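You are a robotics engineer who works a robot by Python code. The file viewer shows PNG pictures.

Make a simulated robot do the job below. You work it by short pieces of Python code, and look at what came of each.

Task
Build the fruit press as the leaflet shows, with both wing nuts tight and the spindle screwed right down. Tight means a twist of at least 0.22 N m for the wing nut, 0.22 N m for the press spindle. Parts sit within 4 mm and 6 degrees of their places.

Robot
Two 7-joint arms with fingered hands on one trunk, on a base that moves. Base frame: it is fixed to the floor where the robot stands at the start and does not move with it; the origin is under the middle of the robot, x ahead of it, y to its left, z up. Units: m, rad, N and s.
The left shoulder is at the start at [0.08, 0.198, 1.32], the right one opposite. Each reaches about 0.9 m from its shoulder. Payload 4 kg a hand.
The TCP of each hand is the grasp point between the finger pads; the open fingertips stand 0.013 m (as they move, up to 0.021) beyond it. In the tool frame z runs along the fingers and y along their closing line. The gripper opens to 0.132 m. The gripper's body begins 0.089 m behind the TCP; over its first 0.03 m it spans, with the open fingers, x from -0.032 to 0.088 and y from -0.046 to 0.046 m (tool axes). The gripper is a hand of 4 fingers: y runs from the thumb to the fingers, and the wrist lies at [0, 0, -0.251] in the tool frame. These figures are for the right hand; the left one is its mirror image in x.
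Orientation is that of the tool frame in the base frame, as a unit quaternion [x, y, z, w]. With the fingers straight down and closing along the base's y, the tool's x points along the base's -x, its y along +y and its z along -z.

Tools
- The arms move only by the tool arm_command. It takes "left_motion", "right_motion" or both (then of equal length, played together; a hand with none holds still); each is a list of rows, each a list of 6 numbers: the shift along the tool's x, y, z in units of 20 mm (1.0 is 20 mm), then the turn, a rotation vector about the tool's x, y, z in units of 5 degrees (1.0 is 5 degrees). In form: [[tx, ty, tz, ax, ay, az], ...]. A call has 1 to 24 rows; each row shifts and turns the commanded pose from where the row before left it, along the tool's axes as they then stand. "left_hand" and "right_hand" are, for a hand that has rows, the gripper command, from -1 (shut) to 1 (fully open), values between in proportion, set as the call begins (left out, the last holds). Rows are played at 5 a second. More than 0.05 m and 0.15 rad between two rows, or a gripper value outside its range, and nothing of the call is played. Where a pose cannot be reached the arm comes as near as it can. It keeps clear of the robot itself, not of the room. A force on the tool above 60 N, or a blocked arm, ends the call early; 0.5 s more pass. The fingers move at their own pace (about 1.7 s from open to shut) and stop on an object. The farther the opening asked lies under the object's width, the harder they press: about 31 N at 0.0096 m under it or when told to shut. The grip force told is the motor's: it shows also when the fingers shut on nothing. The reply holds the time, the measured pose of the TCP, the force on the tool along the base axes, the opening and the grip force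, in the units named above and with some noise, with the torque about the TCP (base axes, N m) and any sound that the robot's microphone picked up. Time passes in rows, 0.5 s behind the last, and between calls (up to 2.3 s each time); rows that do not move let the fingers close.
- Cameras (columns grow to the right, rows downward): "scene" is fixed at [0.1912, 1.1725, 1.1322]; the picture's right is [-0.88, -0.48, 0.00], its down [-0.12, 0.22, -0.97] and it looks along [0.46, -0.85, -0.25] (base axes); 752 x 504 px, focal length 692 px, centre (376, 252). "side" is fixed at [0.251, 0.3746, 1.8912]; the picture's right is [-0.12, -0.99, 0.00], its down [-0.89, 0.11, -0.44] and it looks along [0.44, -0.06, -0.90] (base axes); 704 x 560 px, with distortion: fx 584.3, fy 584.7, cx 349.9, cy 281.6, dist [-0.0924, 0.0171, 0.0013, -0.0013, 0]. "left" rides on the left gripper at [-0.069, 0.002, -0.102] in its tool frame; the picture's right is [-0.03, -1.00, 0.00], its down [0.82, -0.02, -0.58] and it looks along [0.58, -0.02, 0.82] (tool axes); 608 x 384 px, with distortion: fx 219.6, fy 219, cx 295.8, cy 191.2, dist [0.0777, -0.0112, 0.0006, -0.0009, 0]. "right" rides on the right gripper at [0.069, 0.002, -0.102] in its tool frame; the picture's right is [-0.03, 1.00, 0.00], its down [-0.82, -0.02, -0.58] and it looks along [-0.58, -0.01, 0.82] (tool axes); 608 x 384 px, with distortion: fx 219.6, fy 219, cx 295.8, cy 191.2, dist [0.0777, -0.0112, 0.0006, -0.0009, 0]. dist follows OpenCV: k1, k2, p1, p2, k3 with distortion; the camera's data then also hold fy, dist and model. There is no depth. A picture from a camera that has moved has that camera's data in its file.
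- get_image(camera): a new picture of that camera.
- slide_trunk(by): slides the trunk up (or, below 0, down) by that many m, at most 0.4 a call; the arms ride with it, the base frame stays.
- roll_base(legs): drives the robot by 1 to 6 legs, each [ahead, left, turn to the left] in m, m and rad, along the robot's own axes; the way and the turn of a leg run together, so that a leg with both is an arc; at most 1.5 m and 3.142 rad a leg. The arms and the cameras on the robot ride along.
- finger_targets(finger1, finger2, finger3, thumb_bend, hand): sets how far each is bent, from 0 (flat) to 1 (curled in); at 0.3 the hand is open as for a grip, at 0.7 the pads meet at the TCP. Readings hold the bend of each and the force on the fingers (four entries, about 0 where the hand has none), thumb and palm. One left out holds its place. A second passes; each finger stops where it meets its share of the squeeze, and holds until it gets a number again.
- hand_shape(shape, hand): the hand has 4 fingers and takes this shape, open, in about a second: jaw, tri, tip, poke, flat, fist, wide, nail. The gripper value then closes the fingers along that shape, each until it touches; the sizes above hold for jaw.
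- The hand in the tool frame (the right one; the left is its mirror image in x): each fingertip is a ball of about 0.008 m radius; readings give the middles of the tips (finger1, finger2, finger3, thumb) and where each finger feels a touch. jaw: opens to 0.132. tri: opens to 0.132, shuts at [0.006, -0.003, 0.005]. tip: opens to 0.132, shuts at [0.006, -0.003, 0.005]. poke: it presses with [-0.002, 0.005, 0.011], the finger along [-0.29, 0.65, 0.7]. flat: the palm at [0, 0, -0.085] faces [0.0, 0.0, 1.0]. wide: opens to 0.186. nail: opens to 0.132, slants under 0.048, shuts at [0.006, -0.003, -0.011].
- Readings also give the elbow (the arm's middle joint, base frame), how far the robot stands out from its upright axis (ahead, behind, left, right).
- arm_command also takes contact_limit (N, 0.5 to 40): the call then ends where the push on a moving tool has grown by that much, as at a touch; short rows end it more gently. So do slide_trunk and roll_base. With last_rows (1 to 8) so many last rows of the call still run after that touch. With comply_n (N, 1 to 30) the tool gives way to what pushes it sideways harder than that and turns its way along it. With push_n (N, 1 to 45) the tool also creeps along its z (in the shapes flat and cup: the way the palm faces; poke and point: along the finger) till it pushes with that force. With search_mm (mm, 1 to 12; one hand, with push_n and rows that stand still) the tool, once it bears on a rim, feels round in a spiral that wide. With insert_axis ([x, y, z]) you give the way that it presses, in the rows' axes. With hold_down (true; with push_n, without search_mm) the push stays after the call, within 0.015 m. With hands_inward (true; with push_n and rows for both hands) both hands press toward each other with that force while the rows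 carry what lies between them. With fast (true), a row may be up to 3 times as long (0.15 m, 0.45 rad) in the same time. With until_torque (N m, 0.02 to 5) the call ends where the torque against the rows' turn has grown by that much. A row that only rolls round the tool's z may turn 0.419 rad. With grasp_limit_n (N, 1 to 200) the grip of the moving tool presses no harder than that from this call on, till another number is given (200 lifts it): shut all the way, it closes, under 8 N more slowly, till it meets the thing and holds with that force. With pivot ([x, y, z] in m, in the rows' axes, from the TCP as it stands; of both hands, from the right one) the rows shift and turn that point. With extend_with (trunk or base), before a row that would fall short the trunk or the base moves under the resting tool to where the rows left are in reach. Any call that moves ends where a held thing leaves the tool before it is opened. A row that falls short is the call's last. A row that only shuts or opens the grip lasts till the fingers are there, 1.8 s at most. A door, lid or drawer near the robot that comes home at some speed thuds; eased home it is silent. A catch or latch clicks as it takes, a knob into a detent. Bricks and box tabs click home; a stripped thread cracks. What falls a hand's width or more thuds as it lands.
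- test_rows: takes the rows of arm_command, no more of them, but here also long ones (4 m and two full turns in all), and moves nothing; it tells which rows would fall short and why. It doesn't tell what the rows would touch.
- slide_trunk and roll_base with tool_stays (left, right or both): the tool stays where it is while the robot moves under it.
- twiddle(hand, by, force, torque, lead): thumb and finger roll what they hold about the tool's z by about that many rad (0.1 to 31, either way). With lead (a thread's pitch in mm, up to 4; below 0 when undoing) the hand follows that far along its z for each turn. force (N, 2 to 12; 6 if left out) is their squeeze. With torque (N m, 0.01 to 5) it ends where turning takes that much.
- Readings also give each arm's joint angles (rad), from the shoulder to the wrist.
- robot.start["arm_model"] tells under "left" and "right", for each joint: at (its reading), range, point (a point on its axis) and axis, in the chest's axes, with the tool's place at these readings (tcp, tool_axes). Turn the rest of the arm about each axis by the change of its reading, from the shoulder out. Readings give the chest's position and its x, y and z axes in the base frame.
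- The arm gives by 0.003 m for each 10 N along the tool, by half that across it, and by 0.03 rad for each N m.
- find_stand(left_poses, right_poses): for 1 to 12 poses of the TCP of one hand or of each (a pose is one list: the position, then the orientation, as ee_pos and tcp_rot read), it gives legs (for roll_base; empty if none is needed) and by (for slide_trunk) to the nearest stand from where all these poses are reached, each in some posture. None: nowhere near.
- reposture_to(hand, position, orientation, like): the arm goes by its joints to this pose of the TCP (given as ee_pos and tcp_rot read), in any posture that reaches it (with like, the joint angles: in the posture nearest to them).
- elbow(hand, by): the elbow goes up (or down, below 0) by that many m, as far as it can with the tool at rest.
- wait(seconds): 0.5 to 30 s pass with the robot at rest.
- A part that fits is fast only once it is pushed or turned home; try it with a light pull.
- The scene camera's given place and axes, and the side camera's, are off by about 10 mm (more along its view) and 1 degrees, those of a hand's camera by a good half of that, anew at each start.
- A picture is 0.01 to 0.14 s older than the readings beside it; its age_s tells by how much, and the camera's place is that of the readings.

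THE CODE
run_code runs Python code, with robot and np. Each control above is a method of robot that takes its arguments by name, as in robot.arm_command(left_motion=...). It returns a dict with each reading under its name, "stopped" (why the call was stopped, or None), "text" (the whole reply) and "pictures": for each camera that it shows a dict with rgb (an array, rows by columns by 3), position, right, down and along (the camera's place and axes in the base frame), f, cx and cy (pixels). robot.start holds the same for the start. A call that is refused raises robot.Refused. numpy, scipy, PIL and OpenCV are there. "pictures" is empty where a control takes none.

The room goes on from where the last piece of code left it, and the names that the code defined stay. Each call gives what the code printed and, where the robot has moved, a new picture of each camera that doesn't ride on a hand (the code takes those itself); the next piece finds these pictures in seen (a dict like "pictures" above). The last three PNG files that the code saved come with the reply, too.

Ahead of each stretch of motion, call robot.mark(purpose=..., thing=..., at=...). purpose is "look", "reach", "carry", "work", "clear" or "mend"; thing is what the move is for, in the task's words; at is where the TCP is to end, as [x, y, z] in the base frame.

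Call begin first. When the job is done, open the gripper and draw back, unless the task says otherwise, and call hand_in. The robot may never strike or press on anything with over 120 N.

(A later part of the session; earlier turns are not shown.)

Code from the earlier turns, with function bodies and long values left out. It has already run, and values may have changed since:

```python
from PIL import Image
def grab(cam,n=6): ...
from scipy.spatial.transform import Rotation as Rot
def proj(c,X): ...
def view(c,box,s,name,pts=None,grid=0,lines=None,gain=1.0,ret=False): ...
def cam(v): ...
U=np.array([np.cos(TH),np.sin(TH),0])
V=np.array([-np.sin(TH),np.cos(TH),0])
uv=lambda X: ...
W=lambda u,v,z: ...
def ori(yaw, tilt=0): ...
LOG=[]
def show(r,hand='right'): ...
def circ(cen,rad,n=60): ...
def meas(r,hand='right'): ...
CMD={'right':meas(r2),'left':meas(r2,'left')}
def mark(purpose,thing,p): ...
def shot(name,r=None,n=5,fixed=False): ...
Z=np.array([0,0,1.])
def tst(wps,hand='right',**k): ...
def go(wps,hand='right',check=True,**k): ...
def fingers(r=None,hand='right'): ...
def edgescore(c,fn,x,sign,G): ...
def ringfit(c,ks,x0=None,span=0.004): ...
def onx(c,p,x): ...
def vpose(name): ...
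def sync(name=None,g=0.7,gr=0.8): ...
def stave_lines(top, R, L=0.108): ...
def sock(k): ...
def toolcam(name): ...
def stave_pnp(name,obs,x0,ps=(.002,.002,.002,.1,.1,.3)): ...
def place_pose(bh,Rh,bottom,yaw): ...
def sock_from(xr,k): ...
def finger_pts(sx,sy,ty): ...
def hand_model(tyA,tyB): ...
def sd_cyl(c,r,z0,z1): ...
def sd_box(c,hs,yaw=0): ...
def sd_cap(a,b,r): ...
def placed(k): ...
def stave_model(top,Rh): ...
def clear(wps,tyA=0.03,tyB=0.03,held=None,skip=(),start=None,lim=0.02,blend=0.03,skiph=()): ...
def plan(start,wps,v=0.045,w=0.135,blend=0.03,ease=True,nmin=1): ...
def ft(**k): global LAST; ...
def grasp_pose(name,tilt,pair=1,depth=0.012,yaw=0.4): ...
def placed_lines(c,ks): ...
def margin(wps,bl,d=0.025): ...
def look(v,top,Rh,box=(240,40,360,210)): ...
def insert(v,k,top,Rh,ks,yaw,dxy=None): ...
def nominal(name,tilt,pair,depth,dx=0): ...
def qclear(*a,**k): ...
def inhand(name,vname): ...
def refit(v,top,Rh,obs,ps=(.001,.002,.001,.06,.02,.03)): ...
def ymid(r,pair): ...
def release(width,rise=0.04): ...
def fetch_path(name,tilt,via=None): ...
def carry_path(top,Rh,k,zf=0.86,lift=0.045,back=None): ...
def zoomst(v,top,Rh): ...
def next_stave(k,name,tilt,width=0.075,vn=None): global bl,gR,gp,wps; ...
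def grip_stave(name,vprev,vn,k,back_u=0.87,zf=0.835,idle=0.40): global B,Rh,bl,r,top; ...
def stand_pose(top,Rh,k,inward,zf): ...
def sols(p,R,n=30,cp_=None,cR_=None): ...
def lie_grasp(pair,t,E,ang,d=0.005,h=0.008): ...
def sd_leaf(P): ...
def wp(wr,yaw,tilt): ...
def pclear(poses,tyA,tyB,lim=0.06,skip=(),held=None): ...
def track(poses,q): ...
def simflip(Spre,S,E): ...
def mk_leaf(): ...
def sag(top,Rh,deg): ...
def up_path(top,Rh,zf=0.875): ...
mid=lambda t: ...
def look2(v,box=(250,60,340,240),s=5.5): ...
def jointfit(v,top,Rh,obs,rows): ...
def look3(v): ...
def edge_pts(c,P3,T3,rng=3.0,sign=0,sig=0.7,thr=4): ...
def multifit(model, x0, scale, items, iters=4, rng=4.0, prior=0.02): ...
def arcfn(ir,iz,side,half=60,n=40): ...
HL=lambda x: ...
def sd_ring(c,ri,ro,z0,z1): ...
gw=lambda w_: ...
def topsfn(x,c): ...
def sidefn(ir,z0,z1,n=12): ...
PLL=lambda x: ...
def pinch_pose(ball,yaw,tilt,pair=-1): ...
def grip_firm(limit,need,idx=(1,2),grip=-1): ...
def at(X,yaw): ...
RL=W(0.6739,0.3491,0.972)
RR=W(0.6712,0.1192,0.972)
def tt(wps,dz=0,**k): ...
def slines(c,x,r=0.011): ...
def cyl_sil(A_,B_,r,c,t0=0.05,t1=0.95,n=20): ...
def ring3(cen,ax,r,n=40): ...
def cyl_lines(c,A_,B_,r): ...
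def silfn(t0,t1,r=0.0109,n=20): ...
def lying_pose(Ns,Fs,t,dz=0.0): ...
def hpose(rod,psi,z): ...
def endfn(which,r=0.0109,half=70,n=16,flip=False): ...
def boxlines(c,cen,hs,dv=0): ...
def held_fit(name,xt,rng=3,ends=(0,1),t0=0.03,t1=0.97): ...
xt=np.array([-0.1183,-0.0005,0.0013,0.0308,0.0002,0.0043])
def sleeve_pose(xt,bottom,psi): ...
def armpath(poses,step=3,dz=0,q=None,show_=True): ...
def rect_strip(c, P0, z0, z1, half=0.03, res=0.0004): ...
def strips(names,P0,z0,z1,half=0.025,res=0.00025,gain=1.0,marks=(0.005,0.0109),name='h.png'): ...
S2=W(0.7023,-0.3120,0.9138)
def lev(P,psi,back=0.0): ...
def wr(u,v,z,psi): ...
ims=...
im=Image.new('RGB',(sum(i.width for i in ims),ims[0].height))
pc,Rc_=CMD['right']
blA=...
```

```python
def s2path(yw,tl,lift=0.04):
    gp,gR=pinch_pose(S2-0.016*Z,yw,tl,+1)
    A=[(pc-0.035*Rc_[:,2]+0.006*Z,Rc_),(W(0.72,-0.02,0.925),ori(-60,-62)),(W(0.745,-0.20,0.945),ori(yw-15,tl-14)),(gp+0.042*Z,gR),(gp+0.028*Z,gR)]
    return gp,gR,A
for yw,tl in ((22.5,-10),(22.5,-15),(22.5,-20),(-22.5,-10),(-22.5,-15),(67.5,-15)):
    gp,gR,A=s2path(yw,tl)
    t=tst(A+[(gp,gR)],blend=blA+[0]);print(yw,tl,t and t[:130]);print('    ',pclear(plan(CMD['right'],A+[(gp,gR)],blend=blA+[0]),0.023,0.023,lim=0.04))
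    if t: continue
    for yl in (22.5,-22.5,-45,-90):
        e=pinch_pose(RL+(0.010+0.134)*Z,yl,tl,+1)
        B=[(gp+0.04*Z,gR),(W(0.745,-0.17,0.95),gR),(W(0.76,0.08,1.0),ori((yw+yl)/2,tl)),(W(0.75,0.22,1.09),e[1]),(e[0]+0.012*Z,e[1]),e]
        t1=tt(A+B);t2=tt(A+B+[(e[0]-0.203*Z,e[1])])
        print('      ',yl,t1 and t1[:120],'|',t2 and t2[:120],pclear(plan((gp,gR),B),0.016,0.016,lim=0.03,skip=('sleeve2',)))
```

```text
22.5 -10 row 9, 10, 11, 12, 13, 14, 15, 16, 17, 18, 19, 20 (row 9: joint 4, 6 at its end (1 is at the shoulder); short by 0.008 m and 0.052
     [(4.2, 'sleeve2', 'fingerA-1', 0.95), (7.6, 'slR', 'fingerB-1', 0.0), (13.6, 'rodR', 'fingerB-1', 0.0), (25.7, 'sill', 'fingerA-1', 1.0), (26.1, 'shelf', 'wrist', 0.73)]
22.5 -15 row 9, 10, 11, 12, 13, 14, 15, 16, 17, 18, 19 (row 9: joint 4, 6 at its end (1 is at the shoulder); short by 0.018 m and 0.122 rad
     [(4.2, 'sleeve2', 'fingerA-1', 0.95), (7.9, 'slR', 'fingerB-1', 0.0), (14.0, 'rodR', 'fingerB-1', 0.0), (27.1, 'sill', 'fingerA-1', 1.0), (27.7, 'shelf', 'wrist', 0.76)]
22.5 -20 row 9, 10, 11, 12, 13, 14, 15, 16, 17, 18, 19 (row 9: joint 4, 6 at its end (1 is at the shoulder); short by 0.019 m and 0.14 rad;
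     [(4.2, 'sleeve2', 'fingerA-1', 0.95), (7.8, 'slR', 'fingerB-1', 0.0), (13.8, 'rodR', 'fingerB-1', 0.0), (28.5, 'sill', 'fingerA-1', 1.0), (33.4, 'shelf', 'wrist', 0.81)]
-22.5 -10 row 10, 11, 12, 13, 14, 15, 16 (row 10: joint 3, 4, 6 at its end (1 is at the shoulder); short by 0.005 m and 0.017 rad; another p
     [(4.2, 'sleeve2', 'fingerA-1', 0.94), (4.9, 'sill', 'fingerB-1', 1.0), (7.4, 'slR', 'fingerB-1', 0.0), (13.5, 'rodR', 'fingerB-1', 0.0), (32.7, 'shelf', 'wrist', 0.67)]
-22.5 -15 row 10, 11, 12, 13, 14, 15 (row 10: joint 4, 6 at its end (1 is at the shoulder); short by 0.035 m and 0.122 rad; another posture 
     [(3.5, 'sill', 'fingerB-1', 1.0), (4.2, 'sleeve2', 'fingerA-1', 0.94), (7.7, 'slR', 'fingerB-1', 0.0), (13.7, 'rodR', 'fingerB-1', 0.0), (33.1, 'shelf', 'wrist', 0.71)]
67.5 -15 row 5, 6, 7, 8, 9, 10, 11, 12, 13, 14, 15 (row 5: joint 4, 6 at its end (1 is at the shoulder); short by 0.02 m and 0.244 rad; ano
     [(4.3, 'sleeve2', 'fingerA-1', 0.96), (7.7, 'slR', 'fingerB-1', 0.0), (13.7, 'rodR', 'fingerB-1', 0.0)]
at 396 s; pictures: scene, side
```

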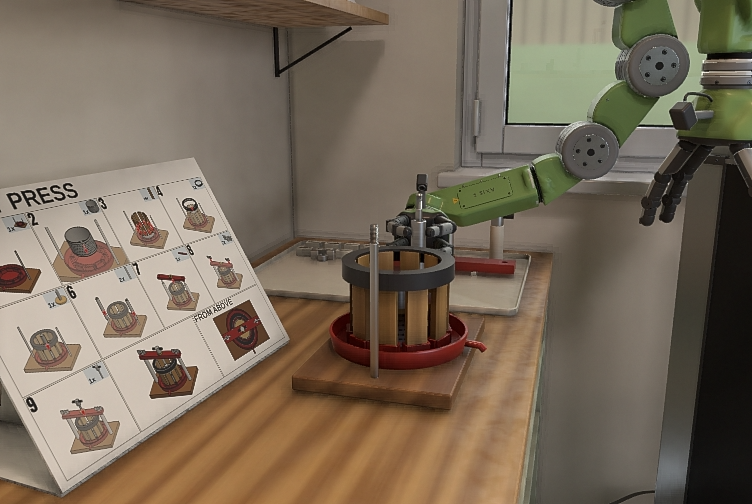

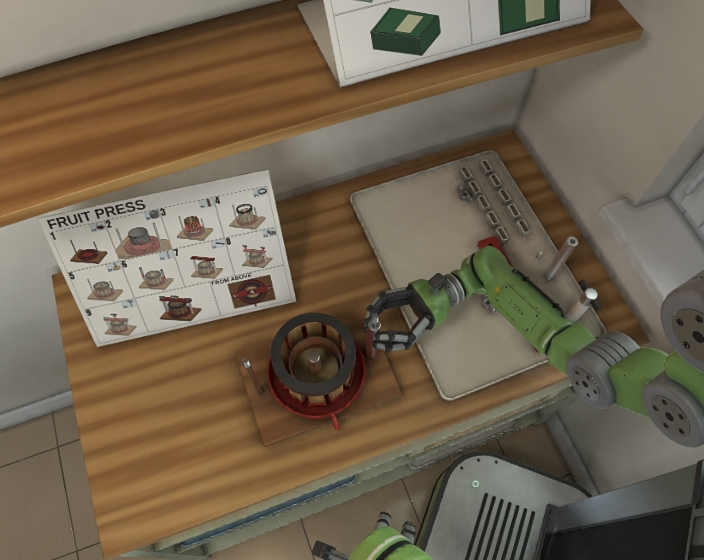

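```python
for dz in (0.0,0.04,0.07,0.10):
  for yw,tl in ((22.5,0),(22.5,8),(22.5,15)):
    gp,gR=pinch_pose(S2-0.016*Z,yw,tl,+1)
    A=[(pc-0.035*Rc_[:,2]+0.006*Z,Rc_),(W(0.72,-0.02,0.925),ori(-60,-55)),(W(0.745,-0.20,0.945),ori(yw-15,tl-5)),(gp+0.042*Z,gR),(gp+0.028*Z,gR),(gp,gR)]
    t=tt(A,dz);print(dz,yw,tl,t and t[:130],pclear([(gp,gR)],0.023,0.023,lim=0.04,skip=('sleeve2',)))
    if t: continue
    for yl in (22.5,60):
        e=pinch_pose(RL+(0.010+0.134)*Z,yl,tl,+1)
        B=[(gp+0.04*Z,gR),(W(0.755,-0.17,0.95),gR),(W(0.77,0.08,1.0),ori((yw+yl)/2,tl)),(W(0.755,0.22,1.09),e[1]),(e[0]+0.012*Z,e[1]),e]
        t1=tt(A+B,dz);t2=tt(A+B+[(e[0]-0.203*Z,e[1])],dz)
        print('      ',yl,t1 and t1[:120],'|',t2 and t2[:120])
```

```text
0.0 22.5 0 row 9, 10, 11, 12, 13, 14, 15, 16, 17 (row 9: joint 3, 6 at its end (1 is at the shoulder); short by 0.013 m and 0.087 rad; anothe [(22.6, 'sill', 'fingerA-1', 0.0)]
0.0 22.5 8 row 9, 10, 11 (row 9: joint 3, 6 at its end (1 is at the shoulder); short by 0.011 m and 0.087 rad; another posture of the arm rea [(19.9, 'sill', 'fingerA-1', 0.0)]
0.0 22.5 15 None [(17.4, 'sill', 'fingerA-1', 0.0)]
       22.5 None | None
       60 None | None
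0.04 22.5 0 None [(22.6, 'sill', 'fingerA-1', 0.0)]
       22.5 None | None
       60 None | None
0.04 22.5 8 None [(19.9, 'sill', 'fingerA-1', 0.0)]
       22.5 None | None
       60 None | None
0.04 22.5 15 None [(17.4, 'sill', 'fingerA-1', 0.0)]
       22.5 None | None
       60 None | None
0.07 22.5 0 None [(22.6, 'sill', 'fingerA-1', 0.0)]
       22.5 None | row 17 (row 17: the arm is stretched; short by 0.008 m and 0.0 rad; the last pose is in reach with the trunk moved by -0
       60 None | row 17, 18 (row 17: the arm is stretched; short by 0.019 m and 0.0 rad; the last pose is in reach with the trunk moved b
0.07 22.5 8 None [(19.9, 'sill', 'fingerA-1', 0.0)]
       22.5 None | None
       60 None | None
0.07 22.5 15 None [(17.4, 'sill', 'fingerA-1', 0.0)]
       22.5 None | None
       60 None | None
0.1 22.5 0 None [(22.6, 'sill', 'fingerA-1', 0.0)]
       22.5 None | row 17, 18 (row 17: the arm is stretched; short by 0.038 m and 0.0 rad; the last pose is in reach with the trunk moved b
       60 None | row 17, 18 (row 17: the arm is stretched; short by 0.038 m and 0.0 rad; the last pose is in reach with the trunk moved b
0.1 22.5 8 None [(19.9, 'sill', 'fingerA-1', 0.0)]
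       22.5 None | None
       60 None | None
0.1 22.5 15 None [(17.4, 'sill', 'fingerA-1', 0.0)]
       22.5 None | None
       60 None | None
at 396 s; pictures: scene, side
```

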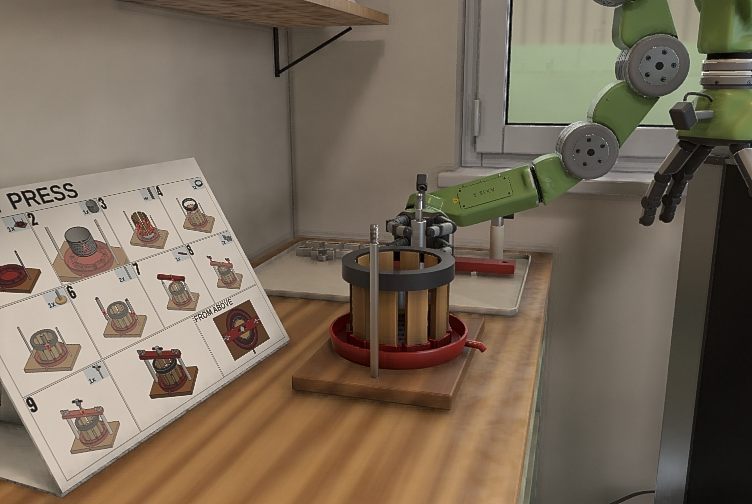

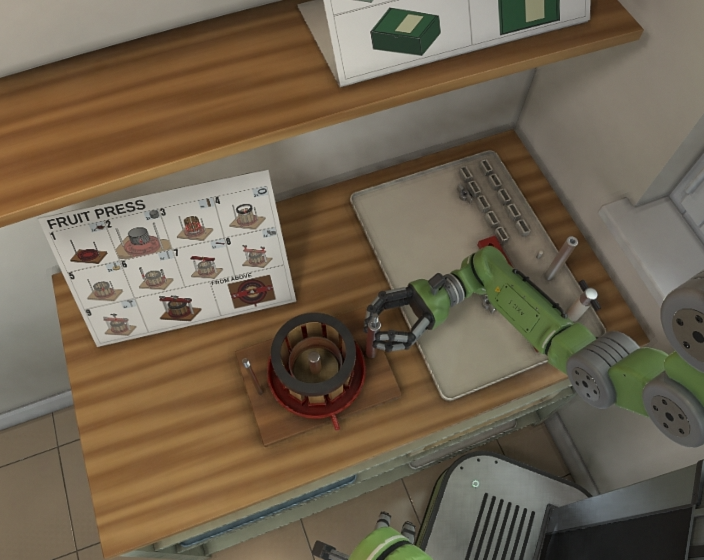

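```python
pre=[(pc-0.035*Rc_[:,2]+0.006*Z,Rc_),(W(0.72,-0.02,0.925),ori(-60,-55)),(W(0.78,-0.10,0.93),ori(0,0))]
def s_(t): return 'ok' if t is None else t[t.find('(')+1:][:75]
for dz in (0.0,0.02,0.04,0.06,0.08,0.10):
    print('dz',dz)
    print('  nut2',s_(tt(pre+[(W(0.97,-0.22,0.83),ori(0,0)),(W(0.97,-0.22,0.785),ori(0,0))],dz)))
    print('  nut1',s_(tt(pre+[(W(0.675,-0.145,0.84),ori(0,0)),(W(0.675,-0.145,0.785),ori(0,0))],dz)))
    print('  beam',s_(tt(pre+[(W(0.69,-0.2145,0.85),ori(0,0)),(W(0.69,-0.2145,0.785),ori(0,0))],dz)))
    print('  rodR',s_(tt(pre+[(W(0.75,0.08,1.0),ori(0,0)),(RR+0.035*Z,ori(0,0)),(RR-0.005*Z,ori(0,0))],dz)))
    print('  rodL',s_(tt(pre+[(W(0.75,0.15,1.0),ori(0,0)),(RL+0.035*Z,ori(0,0)),(RL-0.005*Z,ori(0,0))],dz)))
    print('  cen ',s_(tt(pre+[(W(0.75,0.15,1.0),ori(0,0)),(W(0.672,0.2345,1.09),ori(0,0)),(W(0.672,0.2345,0.95),ori(0,0))],dz)))
    print('  spin',s_(tt(pre+[(W(0.66,-0.25,0.91),ori(0,0)),(W(0.6024,-0.3143,0.90),ori(0,0)),(W(0.6024,-0.3143,0.86),ori(0,0)),(W(0.6024,-0.3143,0.94),ori(0,0))],dz)))
```

```text
dz 0.0
  nut2 ok
  nut1 ok
  beam ok
  rodR ok
  rodL ok
  cen  ok
  spin ok
dz 0.02
  nut2 ok
  nut1 ok
  beam ok
  rodR ok
  rodL ok
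  cen  ok
  spin ok
dz 0.04
  nut2 ok
  nut1 ok
  beam ok
  rodR ok
  rodL ok
  cen  ok
  spin ok
dz 0.06
  nut2 row 19: the arm is stretched; short by 0.008 m and 0.0 rad; the last pose i
  nut1 ok
  beam ok
  rodR ok
  rodL ok
  cen  ok
  spin ok
dz 0.08
  nut2 row 19: the arm is stretched; short by 0.024 m and 0.0 rad; the last pose i
  nut1 ok
  beam ok
  rodR ok
  rodL ok
  cen  ok
  spin ok
dz 0.1
  nut2 row 18: the arm is stretched; short by 0.012 m and 0.0 rad; the last pose i
  nut1 ok
  beam ok
  rodR ok
  rodL ok
  cen  ok
  spin ok
at 396 s; pictures: scene, side
```

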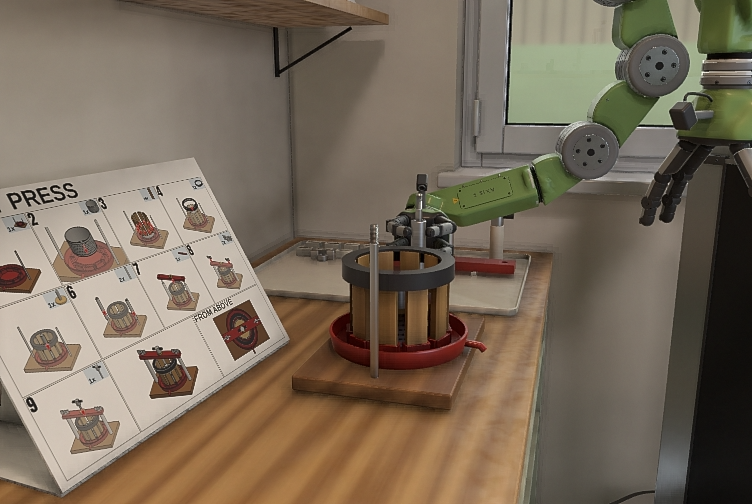

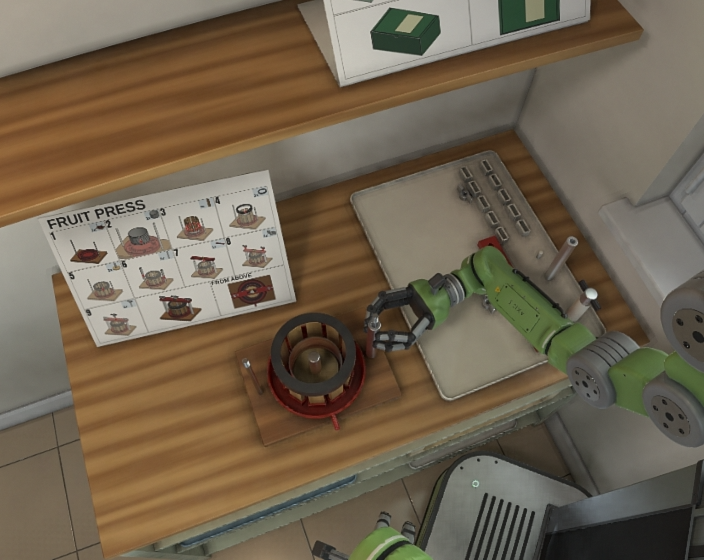

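```python
yw,tl=22.5,15
gp,gR=pinch_pose(S2-0.016*Z,yw,tl,+1)
A=[(pc-0.035*Rc_[:,2]+0.006*Z,Rc_),(W(0.72,-0.02,0.925),ori(-60,-55)),(W(0.745,-0.20,0.945),ori(yw-15,tl-5)),(gp+0.042*Z,gR),(gp+0.028*Z,gR)]
blA=[0.015,0.05,0.05,0.008]
print(tst(A,blend=blA),tst(A+[(gp,gR),(gp+0.045*Z,gR)],blend=blA+[0,0]))
ps=plan(CMD['right'],A,blend=blA);print(len(ps),pclear(ps,0.023,0.023,lim=0.05));q=armpath(ps)
```

```text
None None
24 [(8.0, 'slR', 'fingerB-1', 0.0), (9.0, 'sleeve2', 'fingerA-1', 1.0), (14.0, 'rodR', 'fingerB-1', 0.0), (29.4, 'sill', 'fingerA-1', 1.0), (45.9, 'hoop', 'fingerB+1', 0.0), (49.3, 'nut1', 'wrist', 0.0)]
0 [0.675 0.099 0.896] q [ 0.7  -0.37  0.77  0.87  2.24 -1.99  0.35] e 0.0 elb [ 0.44 -0.18  1.01] w [ 0.72 -0.15  0.89] [(41, 'nut1'), (43, 'beam')]
3 [0.694 0.042 0.909] q [ 0.84 -0.34  0.91  0.89  2.19 -2.35  0.66] e 0.0 elb [ 0.47 -0.19  1.03] w [ 0.77 -0.19  0.96] [(64, 'sleeve2'), (93, 'spindle')]
6 [ 0.717 -0.019  0.923] q [ 0.87 -0.28  1.18  0.74  2.24 -2.85  1.03] e 0.0 elb [ 0.51 -0.19  1.07] w [ 0.82 -0.2   1.06] [(111, 'sleeve2'), (133, 'shelf')]
9 [ 0.726 -0.062  0.93 ] q [ 0.84 -0.33  1.54  0.45  1.93 -2.86  0.64] e 0.0 elb [ 0.52 -0.19  1.13] w [ 0.82 -0.19  1.12] [(75, 'shelf'), (145, 'bracket')]
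12 [ 0.732 -0.107  0.935] q [ 0.83 -0.46  1.64  0.61  1.67 -2.86  0.29] e 0.0 elb [ 0.5  -0.19  1.13] w [ 0.8  -0.19  1.16] [(44, 'shelf'), (138, 'bracket')]
15 [ 0.738 -0.153  0.94 ] q [ 0.83 -0.59  1.51  1.06  1.46 -2.86 -0.05] e 0.0 elb [ 0.47 -0.19  1.1 ] w [ 0.76 -0.19  1.19] [(58, 'shelf'), (156, 'bracket')]
18 [ 0.74  -0.194  0.944] q [ 0.87 -0.52  1.03  1.71  1.27 -2.79 -0.49] e 0.0001 elb [ 0.43 -0.19  1.04] w [ 0.7  -0.2   1.19] [(114, 'shelf'), (164, 'sill')]
21 [ 0.721 -0.292  0.949] q [ 1.28 -0.5   0.96  1.78  1.5  -2.86 -0.97] e 0.0 elb [ 0.43 -0.2   1.03] w [ 0.66 -0.31  1.19] [(66, 'wallR'), (132, 'sill')]
23 [ 0.717 -0.306  0.935] q [ 1.34 -0.44  0.85  1.82  1.5  -2.83 -1.09] e 0.0 elb [ 0.43 -0.2   1.02] w [ 0.66 -0.33  1.18] [(49, 'wallR'), (119, 'sill')]
at 396 s; pictures: scene, side
```

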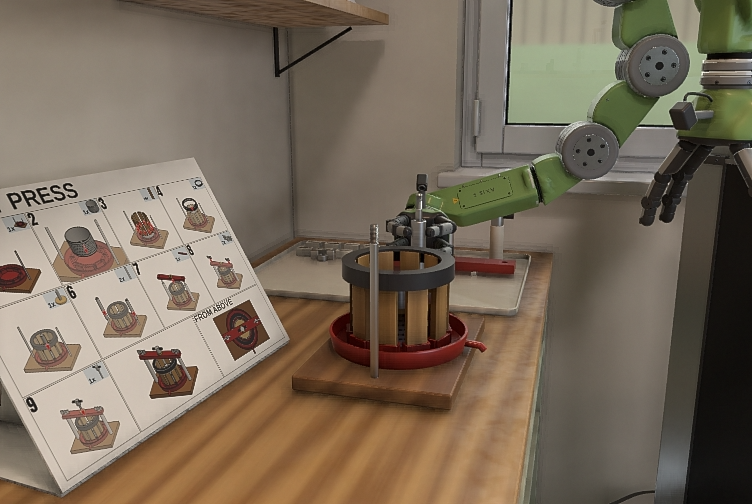

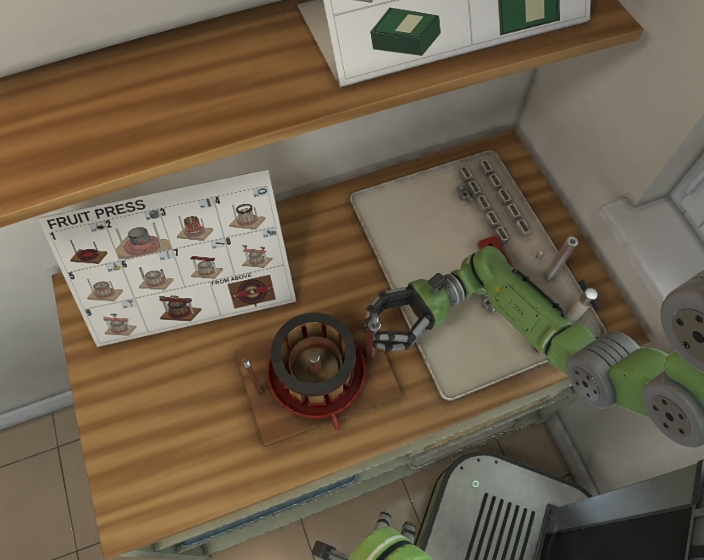

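```python
def ori2(yaw,h,a):
    hd=np.cos(np.radians(h))*U+np.sin(np.radians(h))*V
    return Rot.from_rotvec(np.cross(-Z,hd)*np.radians(a)).as_matrix()@ori(yaw,0)
pc,Rc_=CMD['right']
mark('clear','sleeve',pc-0.04*Rc_[:,2])
r=go([(pc+0.003*Z,Rc_)],grip=gw(0.031),hold=1);fingers()
if r.get('right_touch') is None:
    r=go([(pc-0.04*Rc_[:,2]+0.006*Z,Rc_)],v=0.03);fingers()
    yw,tl=22.5,10
    gp,gR=pinch_pose(S2-0.016*Z,yw,tl,+1)
    mark('reach','sleeve',gp)
    r=robot.slide_trunk(by=0.03);LAST=r;LOG.append(r);show(r);CMD['right']=meas(r);print(r['chest position'],r['trunk travel left (down, up)'])
    A=[(W(0.725,-0.02,0.94),ori2(-50,80,55)),(W(0.745,-0.19,0.95),ori2(-5,50,22)),(gp+0.044*Z,gR),(gp+0.028*Z,gR)]
    blA=[0.05,0.05,0.008]
    print(tst(A,blend=blA),tst(A+[(gp,gR),(gp+0.045*Z,gR)],blend=blA+[0,0]))
    ps=plan(CMD['right'],A,blend=blA);print(len(ps),pclear(ps,0.023,0.023,lim=0.05));q=armpath(ps)
```

```text
t 396.8 stop None uvz [0.6711 0.1172 0.898 ] F [-0.4, 0.5, 0.0] T [-0.02, 0.01, 0.0] w 0.0249 g 0.0 q [0.651, -0.375, 0.768, 0.885, 2.217, -1.923, 0.319]
  err mm [-1.4  2.3  1.5] deg [ 0.06 -0.15  0.19] {"right joints allow a turn about the tool's z of": [2.967, -3.316]}
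  bend [0.63, 0.63, 0.63, 0.62] forces [0.0, 0.0, 0.0, 0.0, 0.0, 0.0] tips [[0.019, 0.0205, 0.0052], [-0.0185, 0.0202, 0.0048], [-0.0172, -0.0194, 0.0058], [0.0189, -0.0196, 0.0052]] touch None
t 398.1 stop None uvz [0.6786 0.0766 0.9   ] F [0.4, 0.6, -0.6] T [0.02, 0.04, -0.01] w 0.0308 g 0.0 q [0.78, -0.374, 0.798, 0.833, 2.274, -2.101, 0.396]
  err mm [-0.8  1.1  1.5] deg [ 0.   -0.2   0.01] {"right joints allow a turn about the tool's z of": [2.793, -3.491]}
  bend [0.61, 0.61, 0.61, 0.61] forces [0.1, 0.1, 0.0, 0.0, 0.1, 0.0] tips [[0.018, 0.023, 0.0053], [-0.0182, 0.0232, 0.0055], [-0.0178, -0.0242, 0.0064], [0.019, -0.0235, 0.0049]] touch None
t 399.1 stop None uvz [0.6799 0.0769 0.929 ] F [-0.2, 0.0, -0.1] T [-0.04, 0.02, -0.03] w 0.0308 g 0.1 q [0.778, -0.368, 0.794, 0.831, 2.272, -2.101, 0.394]
[0.2228, -0.0623, 1.3483] [-0.759, 0.081]
None None
24 [(9.0, 'sleeve2', 'fingerA-1', 1.0), (28.3, 'slR', 'fingerB-1', 0.0), (30.7, 'sill', 'fingerA-1', 1.0), (34.3, 'rodR', 'fingerB-1', 0.0)]
0 [0.682 0.072 0.93 ] q [ 0.79 -0.37  0.8   0.85  2.24 -2.1   0.38] e 0.0002 elb [ 0.44 -0.19  1.05] w [ 0.72 -0.18  0.93] [(69, 'sleeve2'), (75, 'beam')]
3 [0.696 0.042 0.933] q [ 0.87 -0.48  0.9   1.04  2.04 -2.11  0.3 ] e 0.0 elb [ 0.43 -0.19  1.06] w [ 0.73 -0.2   0.99] [(69, 'sleeve2'), (107, 'spindle')]
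6 [0.713 0.003 0.937] q [ 0.93 -0.59  0.96  1.28  1.8  -2.08  0.13] e 0.0 elb [ 0.4  -0.19  1.07] w [ 0.71 -0.22  1.05] [(102, 'sleeve2'), (137, 'spindle')]
9 [ 0.727 -0.043  0.941] q [ 0.99 -0.64  0.99  1.45  1.62 -2.12 -0.06] e 0.0 elb [ 0.39 -0.19  1.07] w [ 0.69 -0.23  1.1 ] [(127, 'sleeve2'), (146, 'wallR')]
12 [ 0.735 -0.103  0.945] q [ 1.03 -0.6   1.03  1.5   1.54 -2.35 -0.21] e 0.0 elb [ 0.41 -0.19  1.07] w [ 0.7  -0.25  1.15] [(128, 'shelf'), (131, 'wallR')]
15 [ 0.741 -0.163  0.948] q [ 1.06 -0.57  0.98  1.64  1.4  -2.45 -0.49] e 0.0 elb [ 0.41 -0.19  1.07] w [ 0.69 -0.26  1.18] [(123, 'wallR'), (124, 'shelf')]
18 [ 0.734 -0.239  0.95 ] q [ 1.17 -0.51  0.94  1.69  1.36 -2.62 -0.83] e 0.0 elb [ 0.42 -0.19  1.06] w [ 0.68 -0.29  1.19] [(91, 'wallR'), (125, 'shelf')]
21 [ 0.719 -0.299  0.95 ] q [ 1.27 -0.45  0.88  1.71  1.36 -2.76 -1.1 ] e 0.0 elb [ 0.43 -0.2   1.06] w [ 0.68 -0.32  1.2 ] [(61, 'wallR'), (129, 'shelf')]
23 [ 0.718 -0.306  0.934] q [ 1.28 -0.39  0.76  1.77  1.29 -2.7  -1.2 ] e 0.0 elb [ 0.43 -0.2   1.05] w [ 0.68 -0.32  1.18] [(58, 'wallR'), (127, 'sill')]
at 399 s; pictures: scene, side
```

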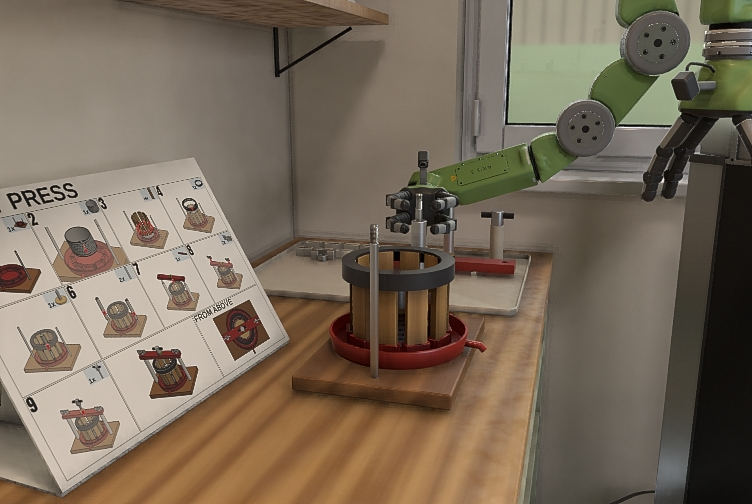

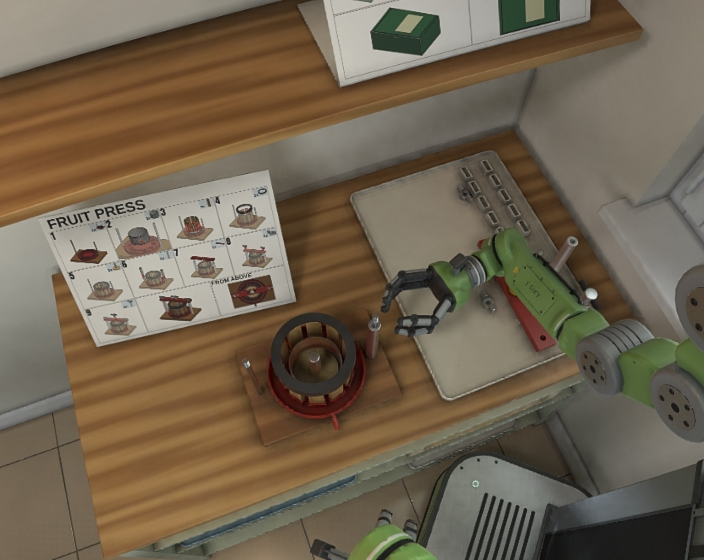

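```python
r=go(A,blend=blA,grip=gw(0.031));fingers()
c=shot('R98',fixed=True)
x0=np.array([S2[0],S2[1],0.0109,0.9138,0.006])
x=multifit(None,x0,[0.002,0.002,0.001,0.0001,0.001],[('R98',arcfn(2,3,'far',85,30),1),('R98',sidefn(2,0.83,0.89),1)],rng=4);print(uv(np.r_[x[:2],x[3]]),x[2])
view(c,(200,40,400,260),4.5,'h.png',gain=1.2,lines=cyl_lines(c,np.r_[x[:2],x[3]],np.r_[x[:2],0.765],x[2]))
```

```text
t 404.3 stop None uvz [ 0.7194 -0.3061  0.9373] F [0.2, 0.1, 0.4] T [-0.01, -0.04, -0.02] w 0.0309 g 0.1 q [1.285, -0.464, 0.881, 1.676, 1.21, -2.604, -1.297]
  err mm [ 1.5 -0.5  3.5] deg [0.02 0.11 0.34] {"right joints allow a turn about the tool's z of": [4.712, -1.92]}
  bend [0.61, 0.61, 0.6, 0.61] forces [0.1, 0.0, 0.0, 0.1, 0.0, 0.1] tips [[0.0182, 0.0233, 0.0049], [-0.0182, 0.0232, 0.0055], [-0.0178, -0.0242, 0.0064], [0.019, -0.0235, 0.0049]] touch None
[('R98', 21, 0.2), ('R98', 21, 0.25)]
[ 0.7036 -0.3107  0.9138] 0.011001424948333728
at 404 s; pictures: scene, side, h.png
```

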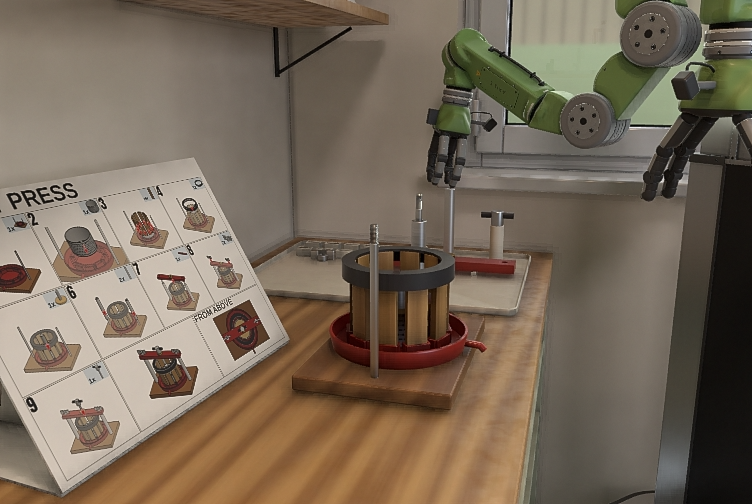

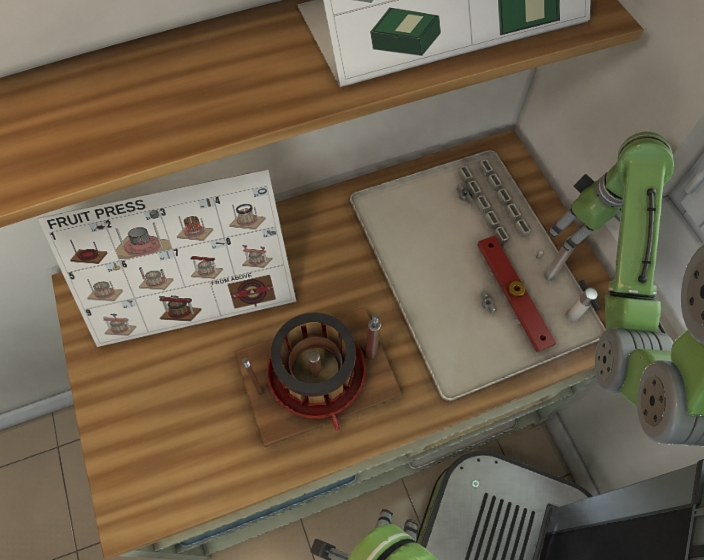

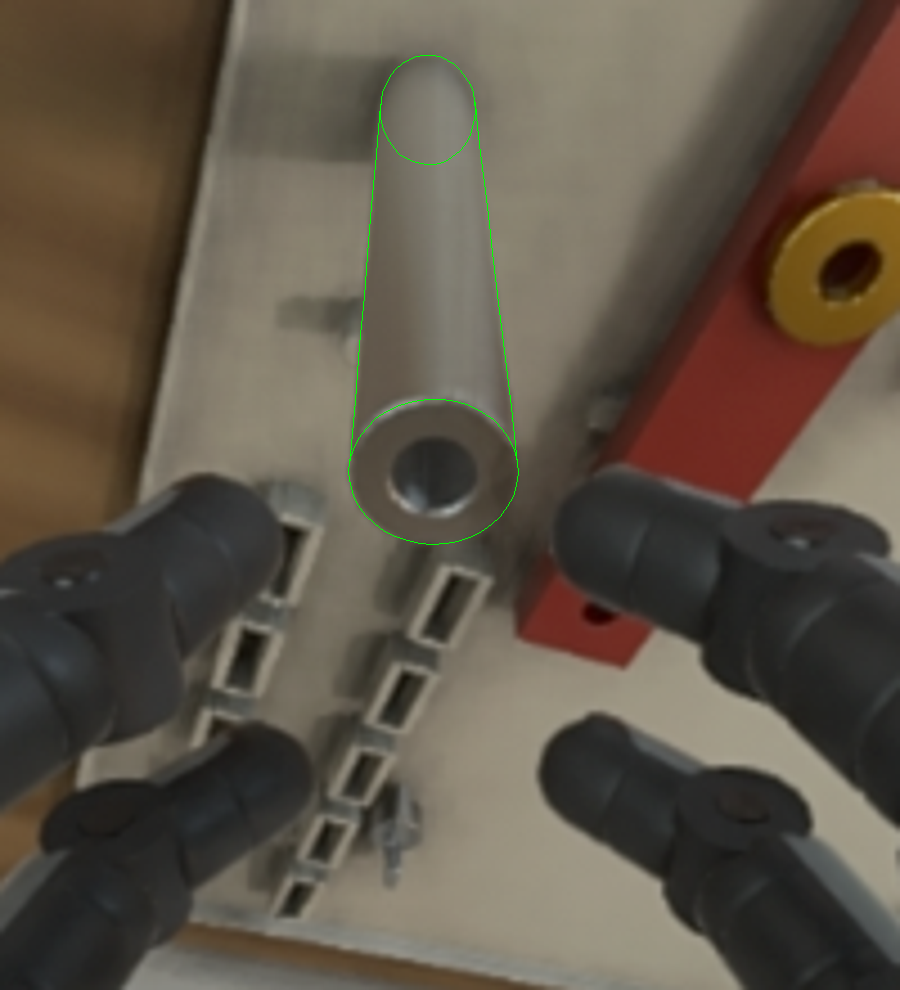

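```python
p,R=vpose('R98');Pn=np.r_[x[:2],0.8978];d=Pn-(p+R@np.array([0.0192,0,0.005]));print(uv(d))
pc,Rc_=CMD['right']
r=go([(pc+d*[1,1,0]-0.008*Z,Rc_),(pc+d,Rc_)],v=0.02,blend=0.004,contact_limit=3);fingers()
c=shot('R99')
x=multifit(None,x,[0.002,0.002,0.001,0.0001,0.001],[('R99',arcfn(2,3,'far',85,30),1),('R99',sidefn(2,0.83,0.885),1)],rng=3);print(uv(np.r_[x[:2],x[3]]),x[2])
p,R=vpose('R99');zb=(p+R@np.array([0.018,0,0.005]))[2];print(zb,'in tool',R.T@(np.r_[x[:2],zb]-p))
tips=[p+R@np.array(t) for t in LAST['right_fingertips']]
view(c,(220,100,380,240),6,'h.png',gain=1.2,pts=proj(c,np.array(tips+[np.r_[x[:2],zb]])),lines=[proj(c,circ(np.r_[x[:2],x[3]],x[2])),proj(c,circ(np.r_[x[:2],zb],x[2]))]+[proj(c,ring3(t,t-c['position'],0.008)) for t in tips])
```

```text
[ 0.0008  0.0022 -0.0316]
t 406.1 stop None uvz [ 0.7201 -0.3037  0.9043] F [-0.9, -0.2, 0.0] T [-0.01, -0.02, 0.01] w 0.0309 g 0.0 q [1.276, -0.417, 0.731, 1.709, 1.086, -2.454, -1.417]
  err mm [ 1.4 -0.4  2. ] deg [0.02 0.11 0.34] {"right joints allow a turn about the tool's z of": [4.712, -1.745]}
  bend [0.61, 0.61, 0.6, 0.61] forces [0.0, 0.1, 0.0, 0.1, 0.1, 0.0] tips [[0.0182, 0.0233, 0.0049], [-0.0182, 0.0232, 0.0055], [-0.0178, -0.0242, 0.0064], [0.019, -0.0235, 0.0049]] touch None
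[('R99', 27, 0.31), ('R99', 23, 0.3)]
[ 0.7031 -0.311   0.9138] 0.011100824809966471
0.8967805094974469 in tool [0.0192 0.0001 0.0048]
at 406 s; pictures: scene, side, h.png
```

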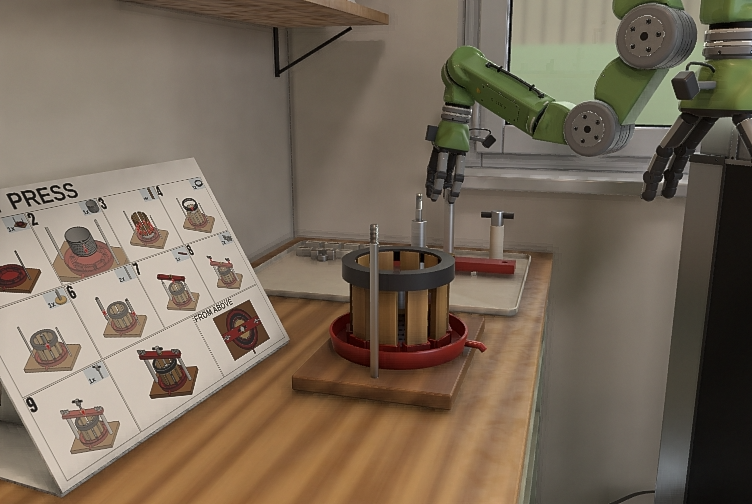

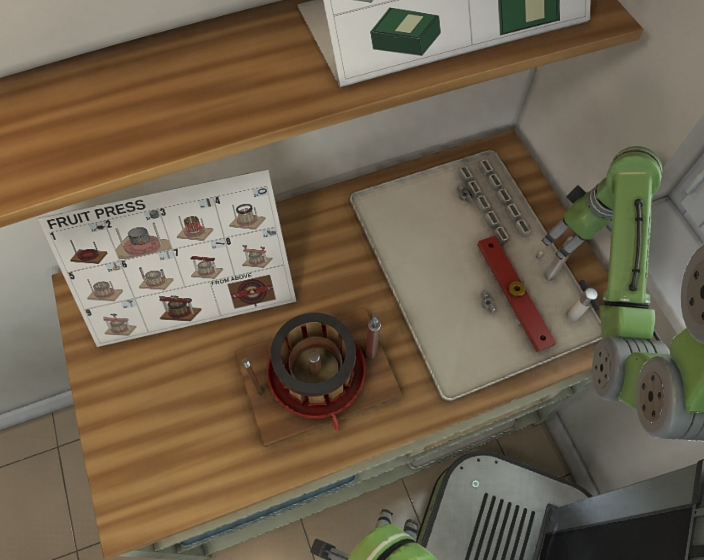

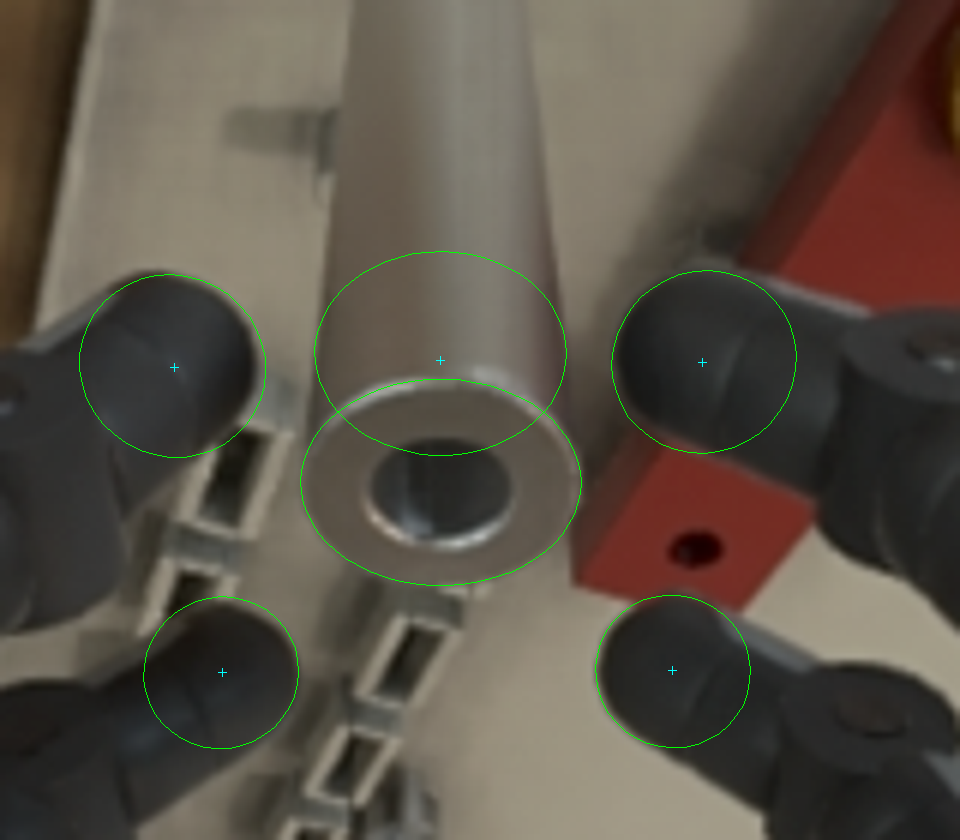

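```python
def top_in_tool(name,x,zt=None):
    p,R=vpose(name);x=np.array(x)
    if zt is not None: x[3]=zt
    x=multifit(None,x,[0.002,0.002,0.0001,0.0001,0.001],[(name,arcfn(2,3,'far',85,30),1),(name,arcfn(4,3,'far',70,20),0.3)],rng=4)
    t=R.T@(np.r_[x[:2],x[3]]-p);print('top in tool',t.round(4));return x,t
x9,t9=top_in_tool('R99',x)
r=go([],hold=1,grip=-1,grasp_limit_n=4);fingers()
c=shot('R100');x,t=top_in_tool('R100',x9)
view(c,(220,100,380,240),6,'h.png',gain=1.2,lines=[proj(c,circ(np.r_[x9[:2],x9[3]],x9[2]))])
```

```text
[('R99', 27, 0.28), ('R99', 17, 0.21)]
top in tool [ 0.016   0.0001 -0.0119]
t 407.4 stop None uvz [ 0.7197 -0.3039  0.9045] F [0.5, -0.4, -0.1] T [0.05, 0.03, 0.0] w 0.0094 g 4.1 q [1.276, -0.419, 0.733, 1.709, 1.086, -2.454, -1.417]
  err mm [ 1.  -0.6  2.2] deg [0.02 0.11 0.34] {'right_mean force': [-0.2, -0.07, 0.29], "right joints allow a turn about the tool's z of": [4.712, -1.745]}
  bend [0.64, 0.7, 0.7, 0.65] forces [0.5, 0.0, 0.0, 0.1, 0.4, 0.1] tips [[0.0173, 0.0183, 0.0051], [-0.0183, 0.0082, 0.0063], [-0.0185, -0.0066, 0.0058], [0.018, -0.0163, 0.006]] touch [[0.0175, 0.0114, 0.0053], None, None, [0.0177, -0.0103, 0.0062]]
[('R100', 27, 0.21), ('R100', 20, 0.15)]
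top in tool [ 0.0159  0.0003 -0.0117]
at 407 s; pictures: scene, side, h.png
```

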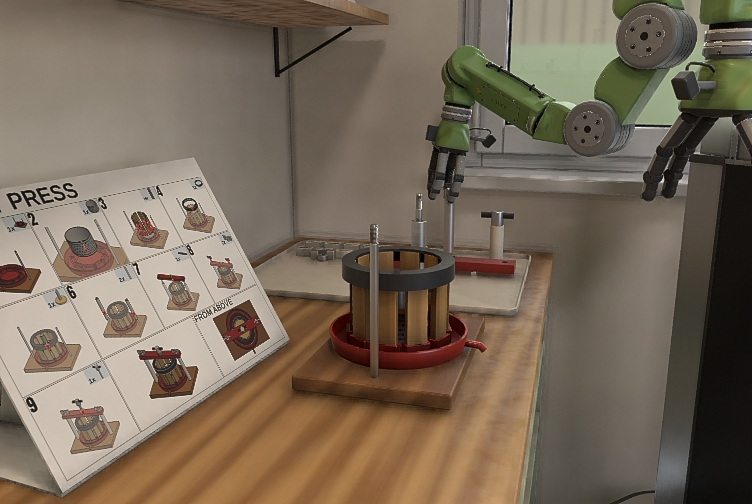

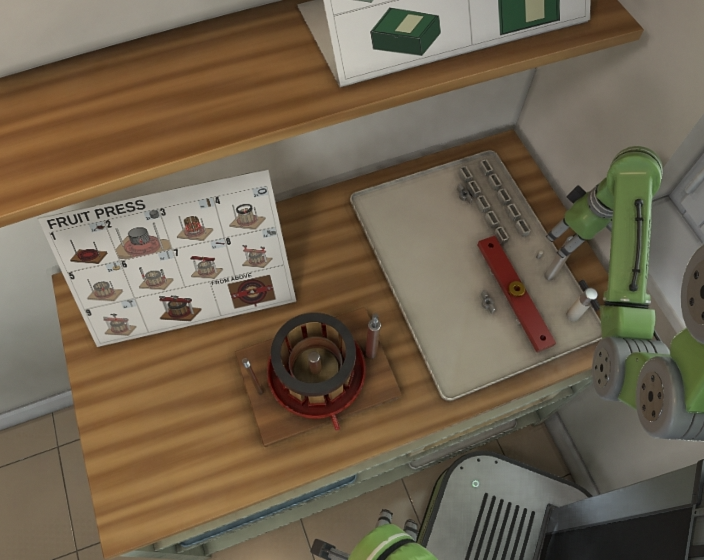

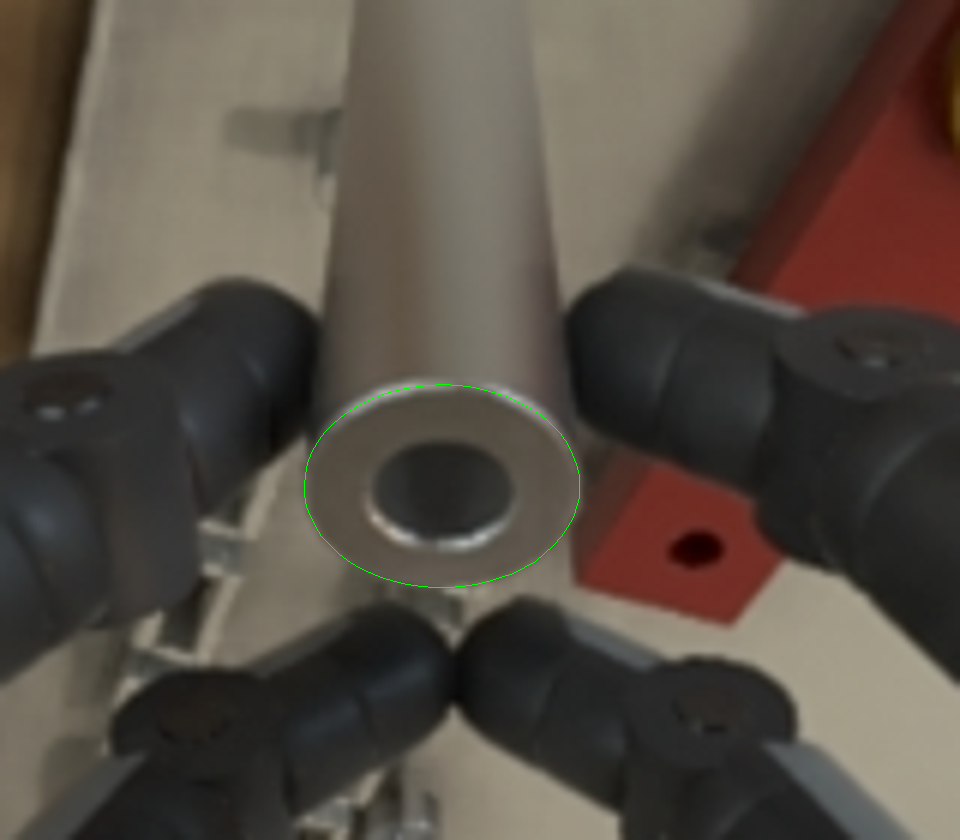

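```python
r=grip_firm(15,11,idx=(0,4))
c=shot('R101');x,t=top_in_tool('R101',x9)
view(c,(220,100,380,240),6,'h.png',gain=1.2,lines=[proj(c,circ(np.r_[x9[:2],x9[3]],x9[2]))])
```

```text
t 407.9 stop None uvz [ 0.7198 -0.3038  0.9042] F [0.2, -0.8, 0.5] T [0.01, -0.02, -0.02] w 0.0099 g 15.3 q [1.278, -0.417, 0.731, 1.71, 1.084, -2.452, -1.419]
  bend [0.65, 0.71, 0.72, 0.66] forces [12.7, 0.1, 0.0, 0.0, 12.7, 0.0] tips [[0.018, 0.0155, 0.005], [-0.0176, 0.0055, 0.004], [-0.0183, -0.0039, 0.004], [0.0172, -0.0139, 0.005]] touch [[0.0188, 0.0107, 0.0049], None, None, [0.0181, -0.0093, 0.0049]]
[('R101', 27, 0.25), ('R101', 18, 0.2)]
top in tool [ 0.0158  0.0007 -0.012 ]
at 408 s; pictures: scene, side, h.png
```

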